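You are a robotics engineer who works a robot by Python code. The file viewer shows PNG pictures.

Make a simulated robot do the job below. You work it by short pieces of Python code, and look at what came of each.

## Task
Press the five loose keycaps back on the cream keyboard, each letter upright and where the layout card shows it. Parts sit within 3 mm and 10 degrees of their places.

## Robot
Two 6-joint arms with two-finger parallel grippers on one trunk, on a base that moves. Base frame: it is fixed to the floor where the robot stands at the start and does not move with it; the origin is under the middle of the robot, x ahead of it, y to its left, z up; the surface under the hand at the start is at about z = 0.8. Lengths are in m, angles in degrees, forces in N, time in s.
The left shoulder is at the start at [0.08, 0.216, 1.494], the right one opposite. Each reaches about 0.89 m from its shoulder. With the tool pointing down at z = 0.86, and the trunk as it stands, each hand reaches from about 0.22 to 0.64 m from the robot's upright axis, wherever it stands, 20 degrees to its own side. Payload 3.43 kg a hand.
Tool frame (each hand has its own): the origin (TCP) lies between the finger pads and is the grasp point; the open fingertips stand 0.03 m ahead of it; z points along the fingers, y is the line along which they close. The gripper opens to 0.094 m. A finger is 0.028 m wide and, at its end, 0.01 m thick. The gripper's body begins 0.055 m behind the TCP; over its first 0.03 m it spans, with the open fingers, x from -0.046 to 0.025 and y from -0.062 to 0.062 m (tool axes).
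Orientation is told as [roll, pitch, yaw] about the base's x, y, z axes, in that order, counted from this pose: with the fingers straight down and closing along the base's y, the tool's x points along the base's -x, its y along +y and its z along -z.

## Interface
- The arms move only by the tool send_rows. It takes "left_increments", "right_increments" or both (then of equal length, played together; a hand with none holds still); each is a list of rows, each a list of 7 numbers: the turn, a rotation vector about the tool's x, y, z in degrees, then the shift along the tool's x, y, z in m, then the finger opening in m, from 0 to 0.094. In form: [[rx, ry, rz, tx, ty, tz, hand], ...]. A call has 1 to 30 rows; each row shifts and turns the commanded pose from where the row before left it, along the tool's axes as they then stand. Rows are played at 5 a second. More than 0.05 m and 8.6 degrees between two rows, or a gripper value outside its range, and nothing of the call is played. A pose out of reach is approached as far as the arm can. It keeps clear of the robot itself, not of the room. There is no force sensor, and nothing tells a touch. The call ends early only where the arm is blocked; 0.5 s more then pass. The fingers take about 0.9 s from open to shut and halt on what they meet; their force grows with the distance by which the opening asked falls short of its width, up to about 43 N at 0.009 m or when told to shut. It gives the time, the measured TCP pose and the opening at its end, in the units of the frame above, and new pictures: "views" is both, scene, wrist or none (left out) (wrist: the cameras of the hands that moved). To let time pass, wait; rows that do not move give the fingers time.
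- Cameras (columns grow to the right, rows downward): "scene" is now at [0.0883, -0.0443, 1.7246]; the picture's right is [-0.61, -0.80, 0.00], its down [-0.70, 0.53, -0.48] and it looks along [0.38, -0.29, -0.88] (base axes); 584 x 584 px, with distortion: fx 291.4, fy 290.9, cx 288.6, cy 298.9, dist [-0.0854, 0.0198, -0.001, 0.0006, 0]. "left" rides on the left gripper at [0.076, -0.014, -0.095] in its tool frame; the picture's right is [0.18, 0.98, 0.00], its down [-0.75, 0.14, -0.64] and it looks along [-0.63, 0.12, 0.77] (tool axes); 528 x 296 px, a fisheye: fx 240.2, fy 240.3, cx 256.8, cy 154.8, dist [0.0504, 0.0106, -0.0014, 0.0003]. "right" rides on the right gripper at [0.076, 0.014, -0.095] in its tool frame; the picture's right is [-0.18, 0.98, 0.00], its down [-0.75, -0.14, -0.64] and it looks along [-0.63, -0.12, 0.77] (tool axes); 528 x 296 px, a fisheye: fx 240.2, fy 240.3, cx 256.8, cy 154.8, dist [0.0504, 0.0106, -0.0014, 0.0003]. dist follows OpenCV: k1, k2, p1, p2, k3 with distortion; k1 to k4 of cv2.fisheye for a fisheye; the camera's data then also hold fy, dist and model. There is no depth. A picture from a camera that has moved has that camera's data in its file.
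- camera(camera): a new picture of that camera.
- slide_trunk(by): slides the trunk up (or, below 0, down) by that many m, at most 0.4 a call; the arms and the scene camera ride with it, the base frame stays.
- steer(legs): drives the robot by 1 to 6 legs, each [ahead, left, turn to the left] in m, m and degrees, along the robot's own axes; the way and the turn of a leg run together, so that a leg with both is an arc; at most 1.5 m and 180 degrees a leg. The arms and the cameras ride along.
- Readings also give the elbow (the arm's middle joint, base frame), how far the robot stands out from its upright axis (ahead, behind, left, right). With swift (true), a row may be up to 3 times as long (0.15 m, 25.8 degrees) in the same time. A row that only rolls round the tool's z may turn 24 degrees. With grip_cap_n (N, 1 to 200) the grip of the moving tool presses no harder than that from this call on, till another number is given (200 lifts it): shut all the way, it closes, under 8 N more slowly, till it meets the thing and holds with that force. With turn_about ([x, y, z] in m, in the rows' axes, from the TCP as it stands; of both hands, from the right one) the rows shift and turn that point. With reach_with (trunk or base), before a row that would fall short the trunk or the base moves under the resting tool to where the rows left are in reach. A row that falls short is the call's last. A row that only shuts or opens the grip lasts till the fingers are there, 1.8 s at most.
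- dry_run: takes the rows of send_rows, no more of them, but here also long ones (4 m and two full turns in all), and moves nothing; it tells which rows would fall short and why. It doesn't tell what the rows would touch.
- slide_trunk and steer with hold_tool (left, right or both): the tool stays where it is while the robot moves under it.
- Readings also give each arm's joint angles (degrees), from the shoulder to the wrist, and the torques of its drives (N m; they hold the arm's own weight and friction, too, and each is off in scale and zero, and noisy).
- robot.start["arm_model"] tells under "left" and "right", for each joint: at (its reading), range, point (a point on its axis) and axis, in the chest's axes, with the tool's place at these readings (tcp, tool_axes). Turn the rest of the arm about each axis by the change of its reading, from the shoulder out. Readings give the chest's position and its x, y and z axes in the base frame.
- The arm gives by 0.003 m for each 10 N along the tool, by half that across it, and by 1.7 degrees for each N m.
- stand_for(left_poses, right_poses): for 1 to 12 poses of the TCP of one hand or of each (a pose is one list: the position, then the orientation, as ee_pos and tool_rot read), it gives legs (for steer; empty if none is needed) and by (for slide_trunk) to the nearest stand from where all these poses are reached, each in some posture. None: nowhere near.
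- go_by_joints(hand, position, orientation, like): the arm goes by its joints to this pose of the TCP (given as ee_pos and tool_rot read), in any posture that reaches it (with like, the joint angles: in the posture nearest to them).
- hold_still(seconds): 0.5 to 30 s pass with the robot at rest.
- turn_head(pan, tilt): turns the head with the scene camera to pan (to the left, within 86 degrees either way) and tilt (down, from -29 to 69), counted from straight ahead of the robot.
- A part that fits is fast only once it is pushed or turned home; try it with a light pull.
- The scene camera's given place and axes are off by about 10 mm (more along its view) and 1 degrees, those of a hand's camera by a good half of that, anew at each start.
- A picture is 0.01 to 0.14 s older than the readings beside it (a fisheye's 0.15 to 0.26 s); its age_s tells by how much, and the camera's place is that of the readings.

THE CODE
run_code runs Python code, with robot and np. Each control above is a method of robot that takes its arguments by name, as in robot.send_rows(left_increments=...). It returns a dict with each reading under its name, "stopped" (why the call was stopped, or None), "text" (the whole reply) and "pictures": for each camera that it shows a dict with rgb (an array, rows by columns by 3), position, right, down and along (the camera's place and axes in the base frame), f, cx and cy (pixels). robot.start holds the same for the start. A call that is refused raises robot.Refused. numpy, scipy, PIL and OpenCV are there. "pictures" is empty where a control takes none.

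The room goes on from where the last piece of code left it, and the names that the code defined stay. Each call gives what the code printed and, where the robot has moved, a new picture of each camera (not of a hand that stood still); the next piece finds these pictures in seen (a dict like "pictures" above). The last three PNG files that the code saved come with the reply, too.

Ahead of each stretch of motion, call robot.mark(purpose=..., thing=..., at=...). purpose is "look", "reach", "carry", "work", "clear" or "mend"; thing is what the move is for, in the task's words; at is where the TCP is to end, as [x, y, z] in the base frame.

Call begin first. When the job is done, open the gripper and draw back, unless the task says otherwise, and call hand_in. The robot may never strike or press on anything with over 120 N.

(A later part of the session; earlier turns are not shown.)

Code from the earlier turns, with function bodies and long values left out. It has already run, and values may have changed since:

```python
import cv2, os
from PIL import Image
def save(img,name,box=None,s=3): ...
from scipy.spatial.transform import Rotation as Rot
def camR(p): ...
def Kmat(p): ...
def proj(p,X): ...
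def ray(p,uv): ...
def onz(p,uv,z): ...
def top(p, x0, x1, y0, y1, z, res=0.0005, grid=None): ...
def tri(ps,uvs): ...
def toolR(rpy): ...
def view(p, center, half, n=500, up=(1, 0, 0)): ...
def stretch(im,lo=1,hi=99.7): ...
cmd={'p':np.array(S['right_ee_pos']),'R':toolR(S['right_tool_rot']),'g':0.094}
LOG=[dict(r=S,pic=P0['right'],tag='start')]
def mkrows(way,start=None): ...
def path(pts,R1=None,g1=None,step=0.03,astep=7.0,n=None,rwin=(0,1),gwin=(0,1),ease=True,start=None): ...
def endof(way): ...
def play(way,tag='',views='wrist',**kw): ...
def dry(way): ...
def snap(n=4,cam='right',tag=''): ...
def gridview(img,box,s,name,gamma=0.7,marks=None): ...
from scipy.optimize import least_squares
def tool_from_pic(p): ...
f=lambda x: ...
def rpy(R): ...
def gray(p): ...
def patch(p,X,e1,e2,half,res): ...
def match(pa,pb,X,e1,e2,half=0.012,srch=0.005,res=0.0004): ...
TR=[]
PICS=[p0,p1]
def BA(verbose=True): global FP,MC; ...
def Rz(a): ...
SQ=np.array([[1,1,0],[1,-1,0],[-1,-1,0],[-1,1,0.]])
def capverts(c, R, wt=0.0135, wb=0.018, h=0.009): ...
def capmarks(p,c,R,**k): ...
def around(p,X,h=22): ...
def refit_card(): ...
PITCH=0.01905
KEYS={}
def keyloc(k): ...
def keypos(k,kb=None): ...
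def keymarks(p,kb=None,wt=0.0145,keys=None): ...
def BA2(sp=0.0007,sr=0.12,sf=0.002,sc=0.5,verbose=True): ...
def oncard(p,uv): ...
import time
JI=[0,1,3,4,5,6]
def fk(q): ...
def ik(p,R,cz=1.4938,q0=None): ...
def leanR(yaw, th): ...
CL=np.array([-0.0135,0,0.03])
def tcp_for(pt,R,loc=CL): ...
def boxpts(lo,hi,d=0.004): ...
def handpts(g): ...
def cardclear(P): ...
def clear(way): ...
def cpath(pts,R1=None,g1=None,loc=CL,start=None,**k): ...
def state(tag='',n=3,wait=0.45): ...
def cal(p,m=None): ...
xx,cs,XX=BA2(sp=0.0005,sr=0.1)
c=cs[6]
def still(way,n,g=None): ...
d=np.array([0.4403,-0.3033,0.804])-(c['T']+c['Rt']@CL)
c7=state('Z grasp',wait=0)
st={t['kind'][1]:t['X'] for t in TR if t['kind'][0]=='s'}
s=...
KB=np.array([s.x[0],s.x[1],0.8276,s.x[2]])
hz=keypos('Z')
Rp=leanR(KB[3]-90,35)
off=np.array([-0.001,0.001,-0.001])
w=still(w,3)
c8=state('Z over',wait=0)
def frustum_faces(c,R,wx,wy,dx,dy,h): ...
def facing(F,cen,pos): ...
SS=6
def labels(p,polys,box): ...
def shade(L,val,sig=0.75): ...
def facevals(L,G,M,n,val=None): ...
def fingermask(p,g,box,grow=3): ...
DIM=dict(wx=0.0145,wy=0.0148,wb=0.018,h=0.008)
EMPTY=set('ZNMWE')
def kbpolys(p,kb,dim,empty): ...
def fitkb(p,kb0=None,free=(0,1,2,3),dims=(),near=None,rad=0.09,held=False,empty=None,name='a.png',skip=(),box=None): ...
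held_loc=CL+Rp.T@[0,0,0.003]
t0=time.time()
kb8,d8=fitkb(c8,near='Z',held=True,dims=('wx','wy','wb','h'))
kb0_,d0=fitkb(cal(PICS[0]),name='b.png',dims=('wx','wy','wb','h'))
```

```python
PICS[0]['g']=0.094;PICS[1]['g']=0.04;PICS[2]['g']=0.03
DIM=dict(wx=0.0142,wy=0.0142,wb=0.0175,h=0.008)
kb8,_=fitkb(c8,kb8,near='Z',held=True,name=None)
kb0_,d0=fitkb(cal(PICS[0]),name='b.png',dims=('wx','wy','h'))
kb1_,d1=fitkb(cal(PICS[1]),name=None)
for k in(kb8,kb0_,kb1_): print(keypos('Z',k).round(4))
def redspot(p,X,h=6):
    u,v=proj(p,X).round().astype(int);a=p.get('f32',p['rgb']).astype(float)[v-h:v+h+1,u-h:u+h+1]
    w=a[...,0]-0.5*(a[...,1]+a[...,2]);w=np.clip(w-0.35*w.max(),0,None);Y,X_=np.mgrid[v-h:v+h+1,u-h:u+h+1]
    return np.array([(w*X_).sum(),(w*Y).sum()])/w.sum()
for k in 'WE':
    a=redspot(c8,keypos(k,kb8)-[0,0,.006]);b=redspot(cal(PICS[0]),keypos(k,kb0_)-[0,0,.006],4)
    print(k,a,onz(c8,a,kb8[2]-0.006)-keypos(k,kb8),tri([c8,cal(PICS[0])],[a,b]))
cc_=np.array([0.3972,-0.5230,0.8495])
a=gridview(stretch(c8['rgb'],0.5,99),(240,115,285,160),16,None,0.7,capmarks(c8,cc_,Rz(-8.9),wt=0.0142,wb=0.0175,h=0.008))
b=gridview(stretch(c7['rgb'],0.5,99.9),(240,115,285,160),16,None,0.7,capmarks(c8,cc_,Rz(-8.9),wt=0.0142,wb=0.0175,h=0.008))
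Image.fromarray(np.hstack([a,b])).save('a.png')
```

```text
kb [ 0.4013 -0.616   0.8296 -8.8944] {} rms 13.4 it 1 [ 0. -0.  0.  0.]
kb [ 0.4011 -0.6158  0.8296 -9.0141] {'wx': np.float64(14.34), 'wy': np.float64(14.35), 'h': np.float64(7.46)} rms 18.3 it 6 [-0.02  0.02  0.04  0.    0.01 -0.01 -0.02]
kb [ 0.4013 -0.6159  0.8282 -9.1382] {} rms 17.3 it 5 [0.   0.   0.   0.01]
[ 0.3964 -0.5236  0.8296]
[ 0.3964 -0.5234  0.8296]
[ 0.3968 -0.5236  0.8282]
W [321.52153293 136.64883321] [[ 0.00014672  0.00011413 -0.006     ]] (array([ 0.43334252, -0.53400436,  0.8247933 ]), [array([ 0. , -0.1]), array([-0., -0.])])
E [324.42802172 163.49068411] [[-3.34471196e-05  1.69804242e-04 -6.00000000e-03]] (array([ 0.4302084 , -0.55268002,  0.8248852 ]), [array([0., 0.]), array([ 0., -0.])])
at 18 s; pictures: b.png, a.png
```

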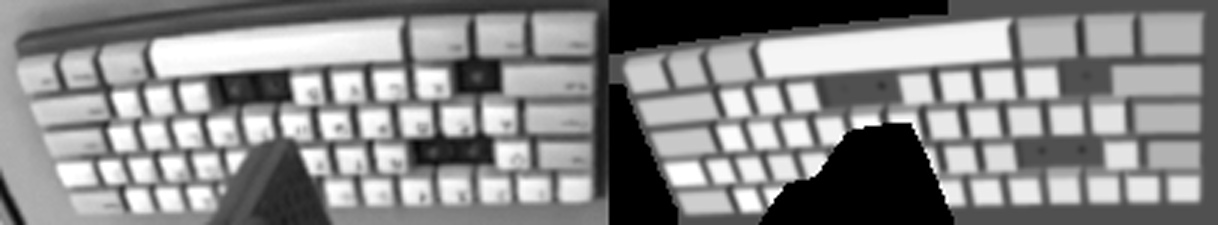

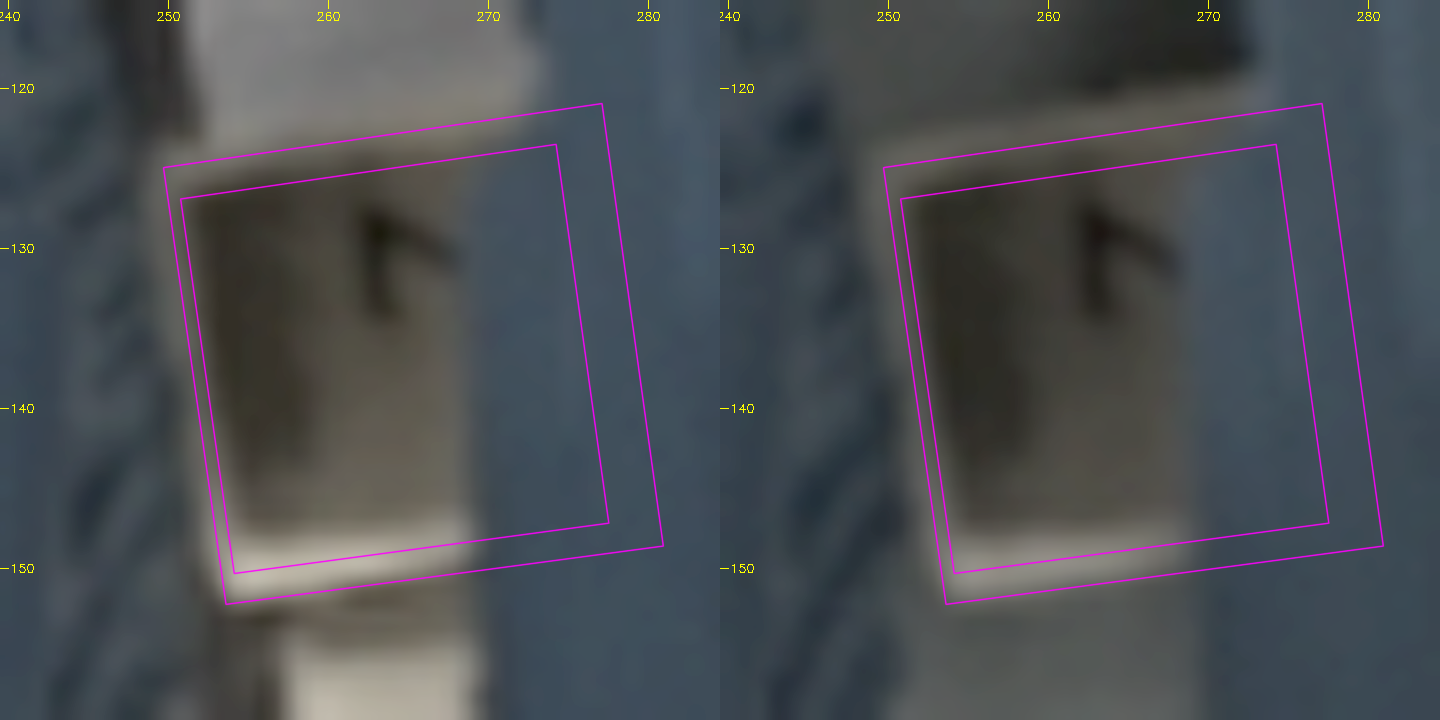

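```python
KB=np.array([0.4013,-0.6160,0.8294,-9.0])
w=cpath([cmd['p']+cmd['R']@CL+[-0.0007,-0.0011,-0.008],cmd['p']+cmd['R']@CL+[-0.0007,-0.0011,-0.0168]],n=5);w=still(w,2)
r=play(w,'Z down')
c9=state('Z down',wait=0)
kb9,_=fitkb(c9,near='Z',held=True,name=None)
print('corner',(c9['T']+c9['Rt']@CL).round(4),'hole',keypos('Z',kb9).round(4))
a=gridview(c9['rgb'],(215,80,345,190),10,'a.png',0.6,keymarks(c9,kb9,0.0142))
```

```text
Z down 7 rows; t 19.7 pos [0.3964, -0.5333, 0.8621] rot [0.3, 34.8, -98.9] open 0.0152 err mm [-0.9 -0.9 -1. ] deg [-0.24 -0.21 -0.03] stopped None chest z 1.441
   joints [55.5, 34.0, 0.0, 38.7, 23.5, -98.6, 41.7] torq [-0.09, 16.55, -0.49, 5.57, 0.33, -0.53, 0.05]
#9 Z down T [ 0.397  -0.531   0.8625] rpy [  0.17  34.86 -98.91] T-cmd mm [-0.28  1.41 -0.57] deg [-0.16 -0.11  0.04]
kb [ 0.4019 -0.6151  0.83   -8.9421] {} rms 14.9 it 6 [ 0.    0.   -0.01 -0.  ]
corner [ 0.398  -0.525   0.8302] hole [ 0.3971 -0.5228  0.83  ]
at 20 s; pictures: scene, right, a.png
```

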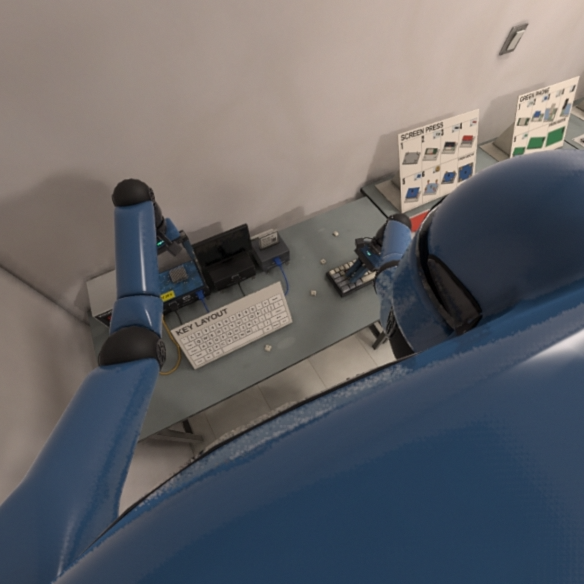

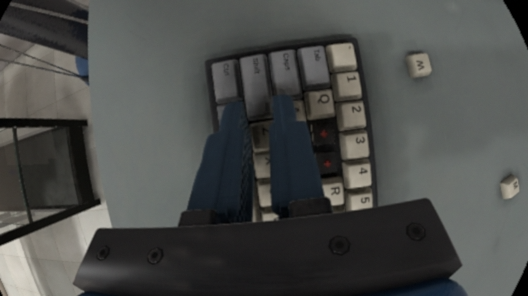

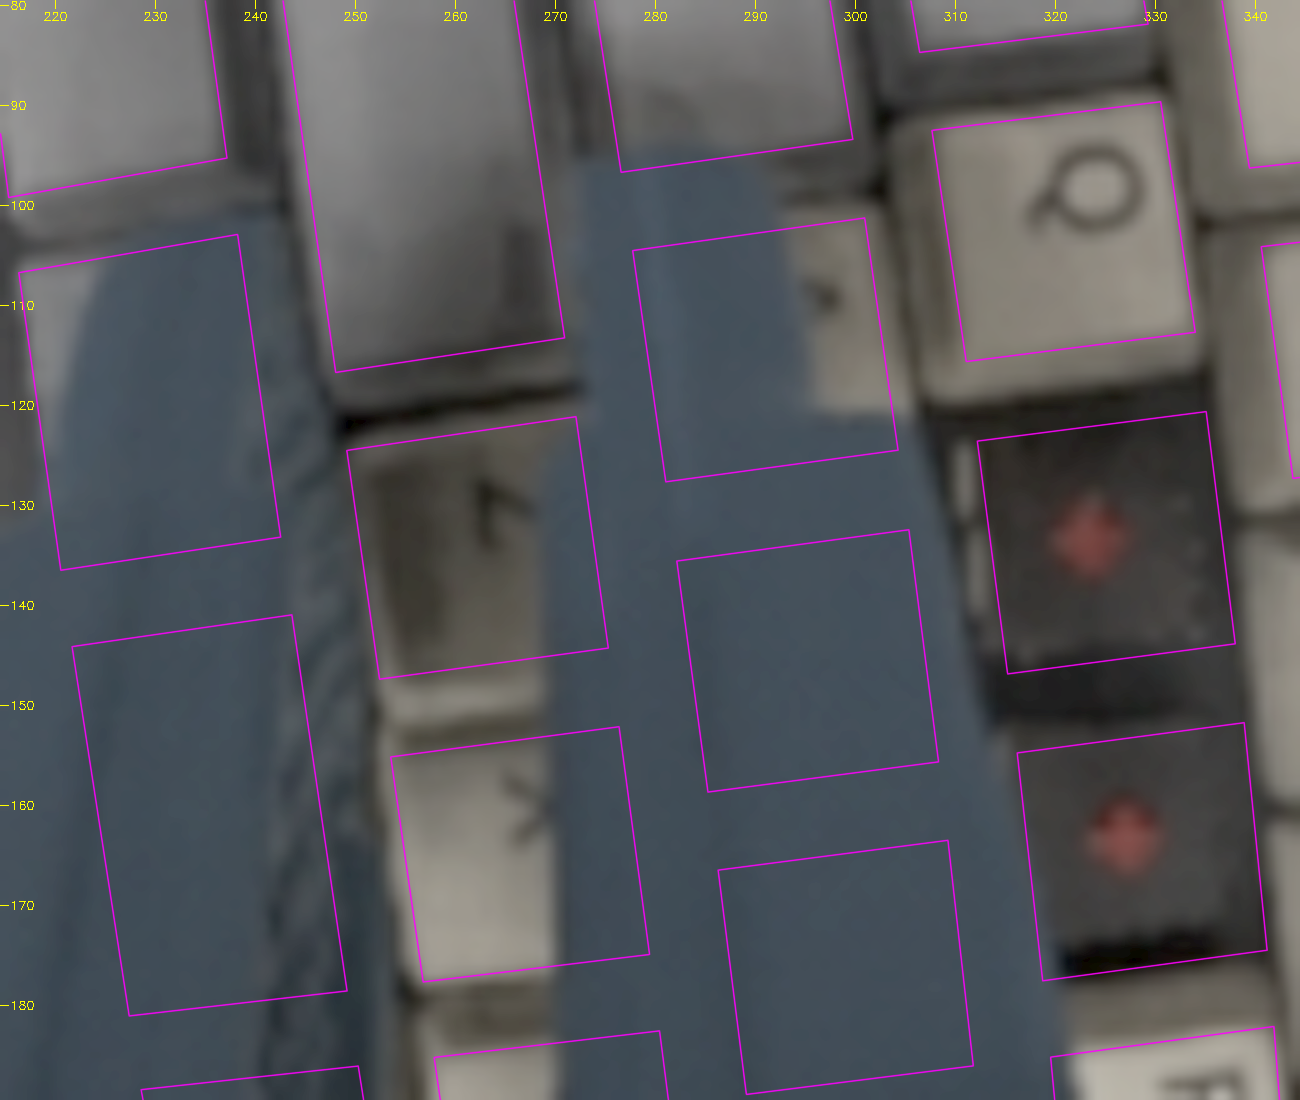

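```python
w=cpath([cmd['p']+cmd['R']@CL+[-0.0006,0.0011,0]],n=2);w=still(w,2)
r=play(w,'Z centre')
c10=state('Z centre',wait=0)
kb10,_=fitkb(c10,near='Z',held=True,name=None)
print('corner',(c10['T']+c10['Rt']@CL).round(4),'hole',keypos('Z',kb10).round(4))
a=gridview(c10['rgb'],(225,100,305,180),14,'a.png',0.6,keymarks(c10,kb10,0.0142))
```

```text
Z centre 4 rows; t 20.6 pos [0.3948, -0.5302, 0.8611] rot [0.2, 34.8, -98.9] open 0.0152 err mm [-1.9  1.1 -2. ] deg [-0.22 -0.13  0.02] stopped None chest z 1.441
   joints [55.4, 33.5, 0.0, 39.5, 23.5, -98.9, 41.9] torq [-0.75, 16.22, -0.46, 4.88, 0.37, -0.54, 0.02]
#10 Z centre T [ 0.3951 -0.5292  0.8617] rpy [ 9.000e-02  3.483e+01 -9.897e+01] T-cmd mm [-1.54  2.13 -1.46] deg [-0.18 -0.05  0.01]
kb [ 0.4012 -0.6148  0.8295 -8.9131] {} rms 15.4 it 6 [ 0.    0.01 -0.01 -0.  ]
corner [ 0.3961 -0.5232  0.8293] hole [ 0.3964 -0.5225  0.8295]
at 21 s; pictures: scene, a.png
```

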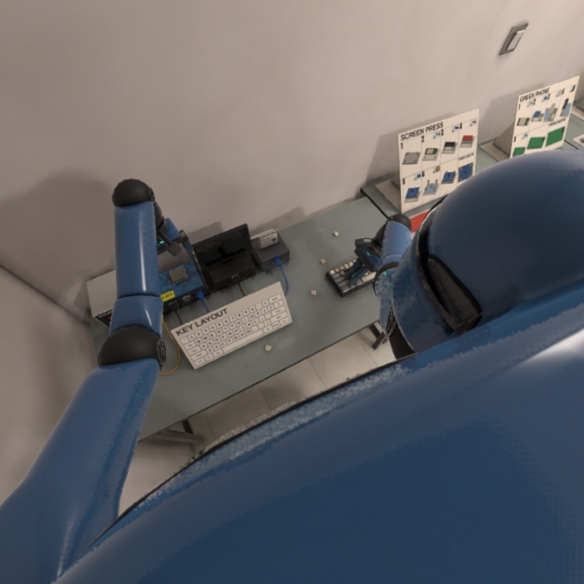

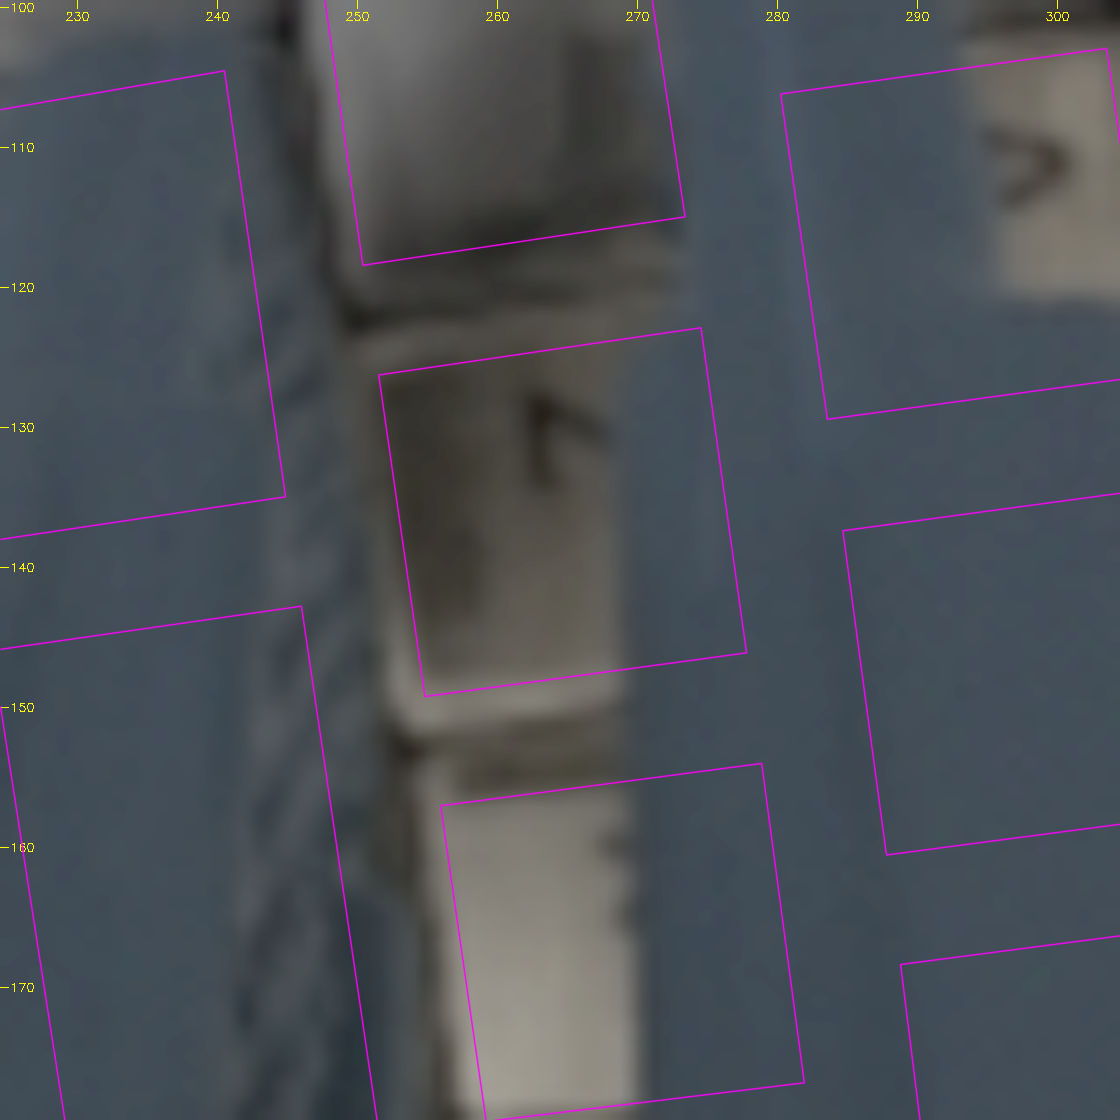

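```python
robot.mark(purpose='clear',thing='keycap Z',at=[float(v) for v in cmd['p']+[0,0,0.011]])
w=[(cmd['p'].copy(),cmd['R'],0.022)]*2
w+=cpath([cmd['p']+cmd['R']@CL+[0,0,0.011]],start=endof(w),n=2);w=still(w,2)
r=play(w,'Z release')
c11=state('Z release',wait=0)
kb11,_=fitkb(c11,near='Z',skip='Z',name=None)
print('corner',(c11['T']+c11['Rt']@CL).round(4),'hole',keypos('Z',kb11).round(4))
a=gridview(c11['rgb'],(225,100,305,180),14,'a.png',0.6,keymarks(c11,kb11,0.0142))
```

```text
Z release 6 rows; t 22.4 pos [0.3961, -0.5301, 0.8721] rot [0.2, 34.8, -99.0] open 0.0222 err mm [-0.6  1.2 -2. ] deg [-0.22 -0.13 -0.08] stopped None chest z 1.441
   joints [55.4, 31.9, 0.0, 44.3, 23.8, -101.9, 43.3] torq [-0.24, 18.49, -0.34, 5.75, 0.49, -0.54, -0.02]
#11 Z release T [ 0.3964 -0.5287  0.872 ] rpy [ 3.000e-02  3.482e+01 -9.904e+01] T-cmd mm [-0.24  2.55 -2.15] deg [-0.19  0.   -0.02]
kb [ 0.402  -0.6152  0.8292 -9.0322] {} rms 14.7 it 6 [ 0.02  0.01 -0.05  0.01]
corner [ 0.3974 -0.5228  0.8396] hole [ 0.3974 -0.5228  0.8292]
at 22 s; pictures: scene, right, a.png
```

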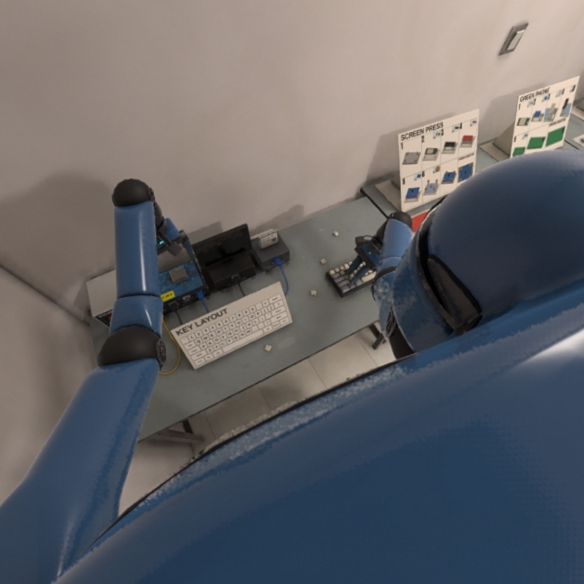

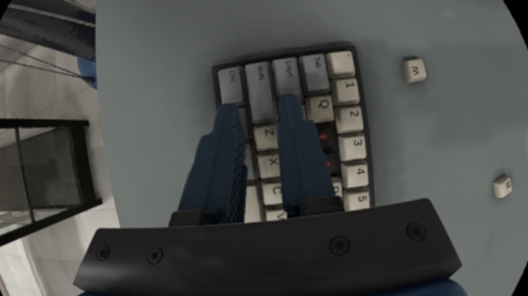

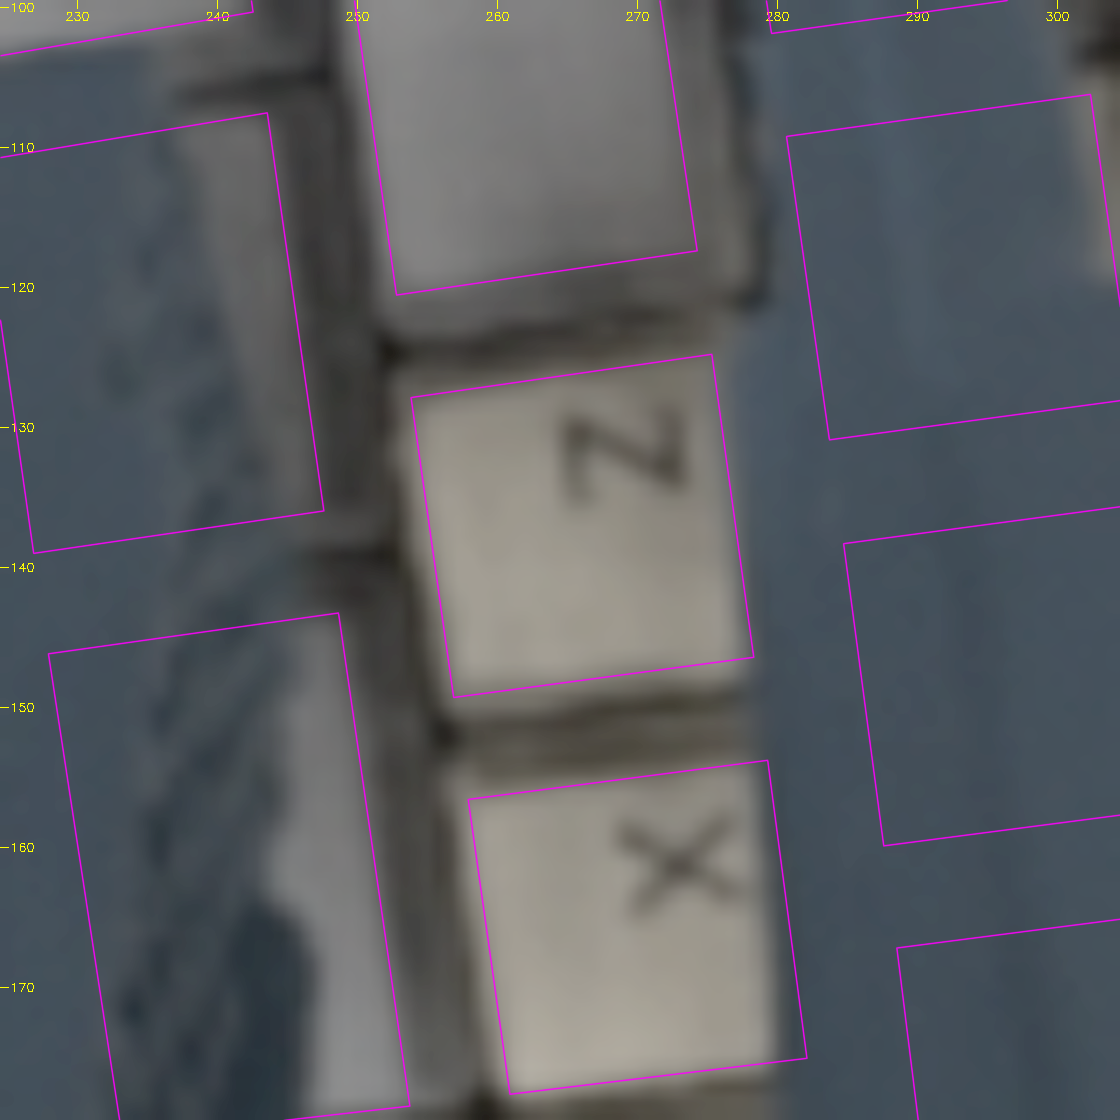

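```python
robot.mark(purpose='work',thing='keycap Z',at=[float(v) for v in cmd['p']+[0,0,-0.016]])
w=[(cmd['p'].copy(),cmd['R'],0.0)]
k0=cmd['p']+cmd['R']@CL
w+=cpath([k0+[0,0.0003,-0.017]],start=endof(w),n=5);w=still(w,2)
r=play(w,'Z press1')
c12=state('Z press1',wait=0)
kb12,_=fitkb(c12,near='Z',skip='Z',name=None)
print('corner',(c12['T']+c12['Rt']@CL).round(4),'hole',keypos('Z',kb12).round(4))
a=gridview(c12['rgb'],(205,80,345,190),10,'a.png',0.6,keymarks(c12,kb12,0.0142))
```

```text
Z press1 8 rows; t 25.4 pos [0.3952, -0.5295, 0.8619] rot [-0.1, 35.1, -99.0] open 0.0001 err mm [-1.5  1.5  4.8] deg [0.11 0.07 0.1 ] stopped None chest z 1.4393
   joints [55.5, 34.2, 0.0, 38.0, 23.6, -98.6, 41.6] torq [0.15, 13.69, -0.55, 3.51, -0.68, 1.24, -0.04]
#12 Z press1 T [ 0.3951 -0.5284  0.8611] rpy [-5.000e-02  3.515e+01 -9.898e+01] T-cmd mm [-1.56  2.62  4.01] deg [0.16 0.02 0.09]
kb [ 0.4013 -0.6146  0.8292 -8.9769] {} rms 14.7 it 6 [ 0.03  0.04 -0.07  0.  ]
corner [ 0.3961 -0.5222  0.8288] hole [ 0.3966 -0.5222  0.8292]
at 25 s; pictures: scene, right, a.png
```

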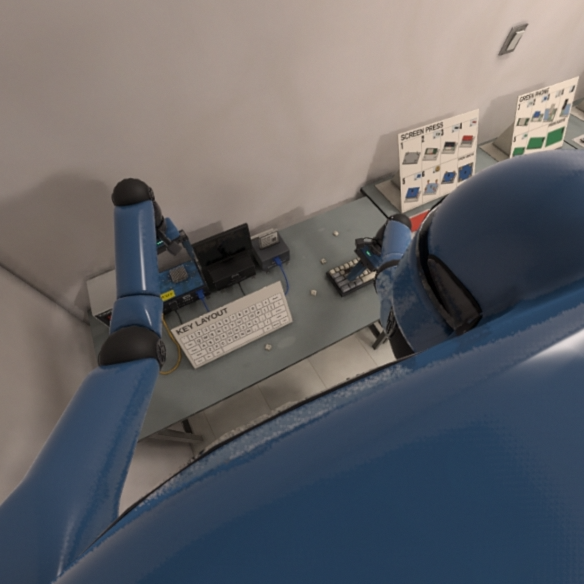

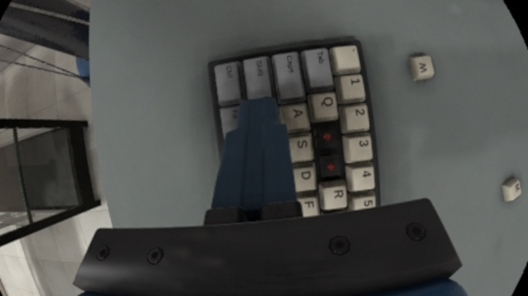

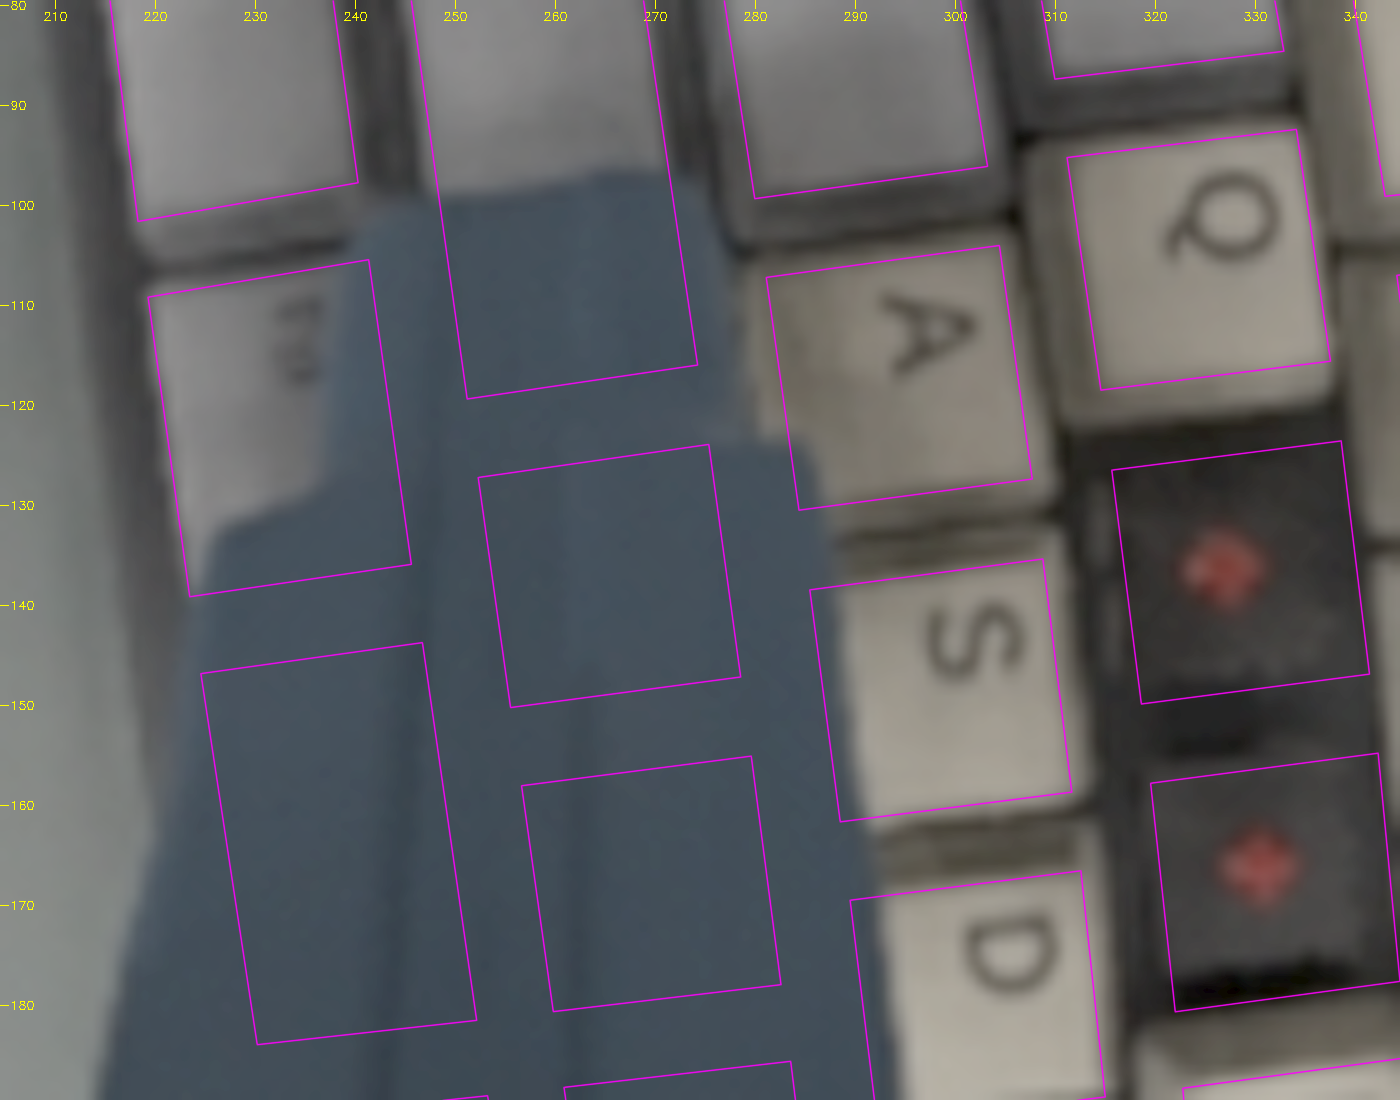

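```python
def force(r,ref,loc=CL):
    q=np.array(r['right_joint angles'])[JI];t0,R0=fk(q);J=[]
    for k in range(6):
        d=np.zeros(6);d[k]=0.01;t,R=fk(q+d);J.append((t+R@loc-t0-R0@loc)/np.radians(0.01))
    dt=(np.array(r['right_joint torques'])-np.array(ref))[JI];Wt=np.array([1,.5,1,3,3,3])
    return np.linalg.lstsq(np.array(J)*Wt[:,None],dt*Wt,rcond=None)[0].round(1)
ref=np.mean([LOG[i]['r']['right_joint torques'] for i in(-2,-4)],0)
print(force(LOG[-1]['r'],ref))
w=cpath([cmd['p']+cmd['R']@CL+[0,0.0003,-0.003]],n=2);w=still(w,2)
r=play(w,'Z press2');print(force(r,ref))
c13=state('Z press2',wait=0)
kb13,_=fitkb(c13,near='Z',skip='Z',name=None)
print('corner',(c13['T']+c13['Rt']@CL).round(4),'hole',keypos('Z',kb13).round(4))
```

```text
[  1.2  -2.1 -13.4]
Z press2 4 rows; t 26.3 pos [0.3953, -0.5296, 0.8618] rot [0.0, 35.3, -98.9] open 0.0001 err mm [-1.4  1.1  7.7] deg [ 0.3  -0.05  0.14] stopped None chest z 1.4393
   joints [55.5, 34.6, 0.0, 37.1, 23.7, -98.3, 41.3] torq [0.33, 12.02, -0.47, 3.46, -1.04, 1.97, -0.01]
[  1.8  -3.4 -17.8]
#13 Z press2 T [ 0.3956 -0.5291  0.8619] rpy [ 3.000e-02  3.528e+01 -9.888e+01] T-cmd mm [-1.05  1.61  7.8 ] deg [ 0.27 -0.07  0.14]
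kb [ 0.4019 -0.6152  0.8301 -8.9443] {} rms 13.6 it 6 [ 0.    0.01 -0.01 -0.  ]
corner [ 0.3966 -0.5228  0.8296] hole [ 0.3972 -0.5228  0.8301]
at 26 s; pictures: scene
```

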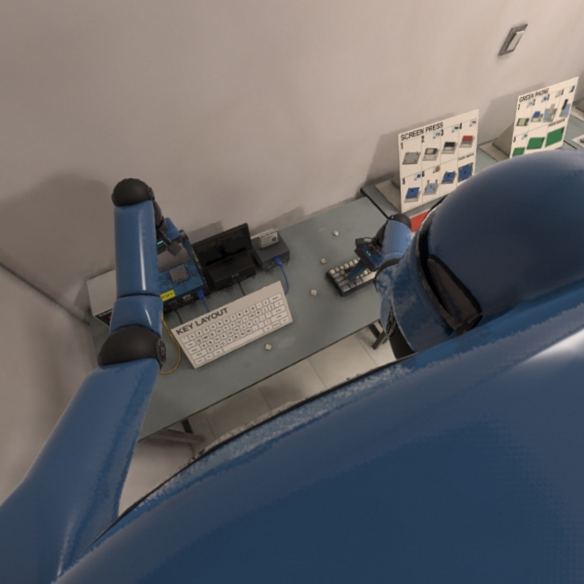

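```python
cs=[cal(p) for p in PICS]
def captop(c,X,z=0.809,h=0.017,n=380): return stretch(top(c,X[0]-h,X[0]+h,X[1]-h,X[1]+h,z,2*h/n)[:n,:n],0.5,99.9)
X4=onz(cs[13],[421,67],0.809)[0];X5=onz(cs[13],[513,188],0.809)[0];print(X4,X5)
print(tri([cs[0],cs[8]],[f([800,467]),[410,71]]),tri([cs[0],cs[8]],[f([630,576]),[498,184]]))
X3=np.array([0.4445,-0.3925]);X2=np.array([0.376,-0.155])
row1=[captop(cs[i],X4) for i in(8,11,13)]+[captop(cs[0],X4)]
row2=[captop(cs[i],X5) for i in(8,11,13)]+[captop(cs[0],X5)]
row3=[captop(cs[1],X3),captop(cs[2],X3),captop(cs[1],X2),captop(cs[0],X2)]
Image.fromarray(np.vstack([np.hstack(r_) for r_ in(row1,row2,row3)])).save('a.png')
```

```text
[ 0.52244766 -0.50471683  0.809     ] [ 0.59681691 -0.62519533  0.809     ]
(array([ 0.52225283, -0.50508097,  0.80851418]), [array([0.3, 0.3]), array([-0.5,  0.7])]) (array([ 0.64693834, -0.65410436,  0.75852487]), [array([ 0.3, -0.3]), array([0.5, 0.5])])
at 26 s; pictures: a.png
```

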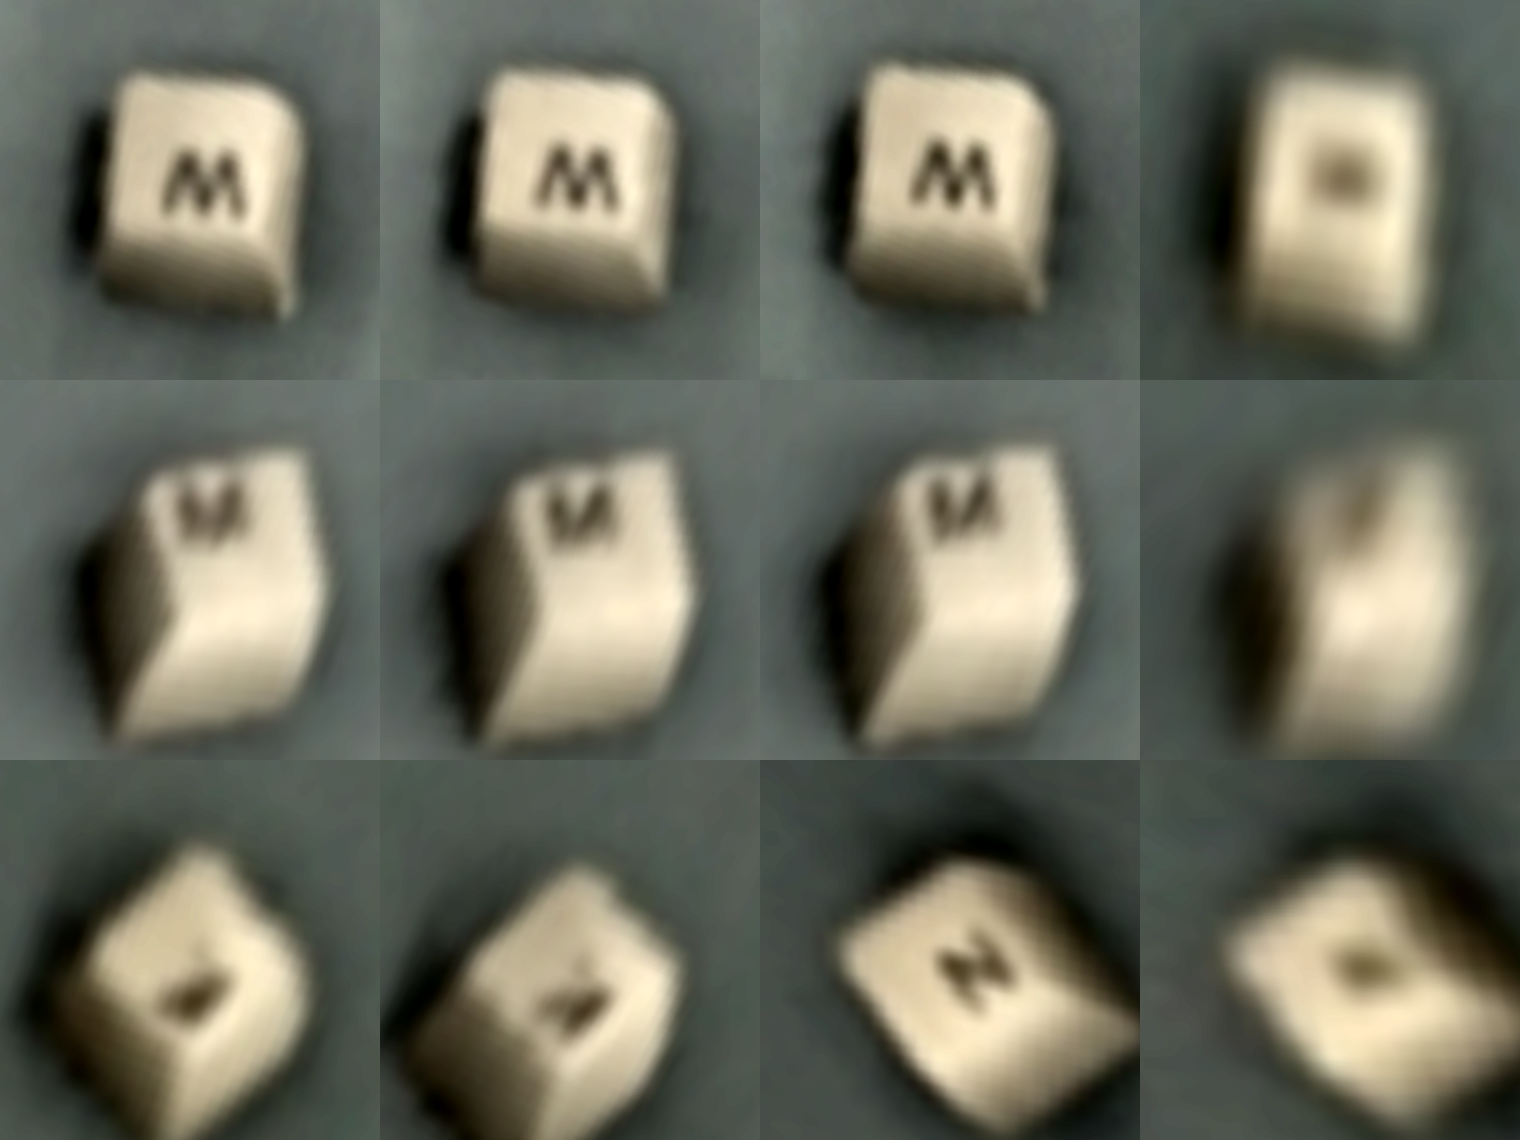

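```python
CAPS={'E':([0.4448,-0.3925],137),'N':([0.3765,-0.1545],-143),'W':([0.5255,-0.5048],175),'M':([0.603,-0.629],10)}
def ik2(pt,yaw,th,cz):
    R=leanR(yaw,th);p=tcp_for(pt,R);w_=p-R[:,2]*0.205
    a=np.degrees(np.arctan2(-(w_[1]+0.216),w_[0]-0.08));j7=-a-yaw
    q,e=ik(p,R,cz,[a,15,70,0,-85,np.clip(j7,-170,170)]);return q,e
for k,czs in(('E',[1.44]),('N',[1.44]),('W',[1.40,1.35]),('M',[1.35,1.31])):
    c_,cy=CAPS[k]
    for cz in czs:
      for yp in(81,-9,-99,-189):
        for th in(15,30):
            best=[]
            for dy in(0,360,-360):
                yg=yp+cy+9+dy
                if not -215<yg<150: continue
                qs=[ik2([*c_,z],yg,th,cz) for z in(0.805,0.85)]+[ik2(keypos(k)+[0,0,z],yp,th,cz) for z in(-0.005,0.03)]
                R=leanR(yg,th);p=tcp_for([*c_,0.805],R);cl=min(cardclear(p+P@R.T).min() for P in handpts(0.03).values())
                if max(e for q,e in qs)<0.2 and min(q[2] for q,e in qs)>20: print(k,cz,'yg',yg,'yp',yp,'th',th,qs[0][0],qs[1][0][4],qs[2][0],qs[3][0][4],'card',round(cl*1e3))
```

```text
E 1.44 yg -133 yp 81 th 15 [ 32.   7.  81.  15. -85. 100.] -93.0 [  39.   18.   70.  -13.  -80. -119.] -86.0 card 58
E 1.44 yg -133 yp 81 th 30 [ 41.   6.  78.  30. -84.  89.] -91.0 [  32.   14.   72.  -28.  -75. -108.] -80.0 card 80
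E 1.44 yg 137 yp -9 th 15 [  24.    1.   88.   -5.  -75. -160.] -83.0 [ 41.  32.  47.  -8. -92. -31.] -100.0 card 41
E 1.44 yg 47 yp -99 th 15 [ 20.  11.  75. -14. -92. -66.] -101.0 [ 48.  29.  52.  12. -91.  50.] -98.0 card 31
E 1.44 yg -43 yp -189 th 15 [ 28.  17.  68.   4. -99.  15.] -107.0 [ 47.  15.  73.   9. -77. 140.] -83.0 card 64
E 1.44 yg -43 yp -189 th 30 [  29.   31.   42.    7. -101.   13.] -113.0 [ 52.   8.  79.  22. -66. 131.] -72.0 card 74
N 1.44 yg -53 yp 81 th 15 [ -4.  -4.  94.  13. -97.  58.] -105.0 [  49.   20.   67.  -12.  -77. -128.] -84.0 card 9
N 1.44 yg -53 yp 81 th 30 [   4.    2.   83.   23. -105.   51.] -112.0 [  43.   14.   72.  -26.  -70. -118.] -76.0 card -10
N 1.44 yg -143 yp -9 th 15 [ -7. -15. 103.   8. -76. 149.] -84.0 [ 50.  35.  42. -10. -88. -39.] -97.0 card 7
N 1.44 yg 127 yp -99 th 15 [ -20.  -11.  100.  -14.  -85. -106.] -93.0 [ 57.  35.  42.  10. -88.  41.] -96.0 card 7
N 1.44 yg 37 yp -189 th 15 [ -15.   -1.   90.   -6. -103.  -23.] -111.0 [ 57.  19.  67.  11. -77. 130.] -83.0 card 9
W 1.4 yg -95 yp 81 th 15 [ 37.  38.  40.  13. -86.  56.] -97.0 [  37.   15.   80.  -13.  -88. -118.] -95.0 card 152
W 1.4 yg -185 yp -9 th 15 [ 36.  22.  66.   8. -76. 148.] -84.0 [  39.   27.   62.   -8. -102.  -31.] -109.0 card 166
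W 1.4 yg -185 yp -9 th 30 [ 39.  14.  75.  18. -65. 141.] -73.0 [  36.   43.   31.  -13. -101.  -26.] -110.0 card 166
W 1.4 yg 85 yp -99 th 15 [  28.   27.   59.  -14.  -80. -112.] -89.0 [  47.   25.   66.   12. -100.   54.] -106.0 card 145
W 1.4 yg 85 yp -99 th 30 [  22.   23.   61.  -29.  -77. -102.] -85.0 [  51.   34.   47.   22. -102.   48.] -109.0 card 109
W 1.4 yg -5 yp -189 th 15 [ 31.  46.  25.  -6. -84. -24.] -98.0 [ 45.  13.  84.   9. -84. 144.] -91.0 card 170
W 1.35 yg -95 yp 81 th 15 [ 37.  35.  55.  13. -98.  59.] -106.0 [  37.   16.   88.  -13.  -97. -120.] -103.0 card 152
W 1.35 yg -95 yp 81 th 30 [ 42.  47.  29.  24. -95.  51.] -106.0 [  30.   12.   91.  -28.  -91. -114.] -96.0 card 191
W 1.35 yg 85 yp -99 th 15 [  28.   26.   70.  -14.  -90. -114.] -97.0 [  47.   25.   75.   13. -109.   56.] -115.0 card 145
W 1.35 yg -5 yp -189 th 15 [ 31.  40.  46.  -7. -99. -26.] -108.0 [ 45.  13.  92.   9. -93. 145.] -99.0 card 170
M 1.35 yg 100 yp 81 th 30 [  31.   49.   25.  -27.  -56. -120.] -68.0 [  45.   15.   86.  -24.  -83. -127.] -89.0 card 251
M 1.31 yg 100 yp 81 th 30 [  31.   44.   42.  -24.  -67. -126.] -75.0 [  45.   16.   92.  -24.  -89. -130.] -95.0 card 251
M 1.31 yg -170 yp -189 th 30 [ 46.  47.  36.  27. -67. 117.] -76.0 [ 64.  16.  92.  24. -90. 129.] -95.0 card 305
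at 26 s; pictures: none, as the robot has not moved
```

```python
def ypath(pts,y1,th1,g1=None,n=None,rwin=(0,1),gwin=(0,1),step=0.03,start=None,amax=8.3):
    """corner path; the yaw runs the given way round, and the tool axis goes directly to its new lean"""
    st=dict(start or cmd);y0,th0=st['yt']
    def RR(s):
        y=y0+(y1-y0)*s;l0=th0*np.array([np.cos(np.radians(y0)),np.sin(np.radians(y0))]);l1=th1*np.array([np.cos(np.radians(y1)),np.sin(np.radians(y1))]);l=l0+(l1-l0)*s
        return Rot.from_rotvec([-l[1],l[0],0],degrees=True).as_matrix()@toolR([0,0,y])
    k0=st['p']+st['R']@CL;n0=n
    for n in range(n0 or 2,90):
        base=path(pts,None,g1,n=n,gwin=gwin,start=dict(p=k0,R=st['R'],g=st['g']))
        u=np.clip((np.arange(1,n+1)/n-rwin[0])/(rwin[1]-rwin[0]),0,1);a=0.15
        s=np.where(u<a,u*u/(2*a),np.where(u>1-a,1-a-(1-u)**2/(2*a),u-a/2))/(1-a)
        way=[(p-RR(x)@CL,RR(x),g) for (p,_,g),x in zip(base,s)]
        rows=np.array(mkrows(way,st))
        if np.linalg.norm(rows[:,:3],axis=1).max()<amax and np.linalg.norm(rows[:,3:6],axis=1).max()<step: break
    return way
def gsteps(way,g1,i):
    return [(p,R,g if k<i else g1) for k,(p,R,g) in enumerate(way)]
cmd['yt']=(-99.04,35)
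print(np.abs(leanR(*cmd['yt'])-cmd['R']).max())
OFF=np.array([-0.001,0.0017,-0.0012])
k0=cmd['p']+cmd['R']@CL
cE=np.array([0.4448,-0.3925,0.823])
w=ypath([k0+[0,0,0.04],cE+[0,-0.01,0.035],cE-OFF],-43,20,rwin=(0.18,0.95),step=0.028)
w=still(gsteps(w,0.028,3),2)
print(len(w));clear(w[::3]+w[-1:]);dry(w)
robot.mark(purpose='reach',thing='keycap E',at=[float(v) for v in tcp_for([*cE[:2],0.805],leanR(-43,20))])
r=play(w,'E pre');cmd['yt']=(-43,20)
c14=state('E pre',wait=0)
print('corner',(c14['T']+c14['Rt']@CL).round(4))
a=gridview(stretch(c14['rgb'],0.5,99.9),(225,90,305,170),10,None,0.7,capmarks(c14,[*cE[:2],0.8085],Rz(137),wt=0.0142,wb=0.0175,h=0.008))
Image.fromarray(np.hstack([a,captop(c14,cE,0.8085,0.02,800)])).save('a.png')
save(c14['rgb'],'b.png',None,3)
```

```text
4.07669637205732e-05
13
f-1 card mm [229. 201. 143. 115. 113. 113.] zmin 0.824
f+1 card mm [229. 194. 121.  79.  77.  77.] zmin 0.824
body card mm [269. 224. 130.  73.  70.  70.] zmin 0.8825
cam card mm [237. 198. 115.  76.  72.  72.] zmin 0.9532
every row is in reach
E pre 13 rows; t 29.0 pos [0.4424, -0.3933, 0.8563] rot [-0.1, 20.1, -43.0] open 0.028 err mm [-1.6 -0.8 -0.7] deg [-0.    0.14  0.03] stopped None chest z 1.4377
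   joints [28.5, 19.8, 0.0, 65.8, 5.0, -105.0, 15.1] torq [-0.33, 14.44, -0.43, 6.57, 0.19, -0.45, 0.06]
#14 E pre T [ 0.4424 -0.392   0.8561] rpy [ -0.13  20.01 -43.11] T-cmd mm [-1.63  0.54 -0.9 ] deg [-0.08  0.09 -0.07]
corner [ 0.4441 -0.3937  0.8233]
at 29 s; pictures: scene, right, a.png, b.png
```

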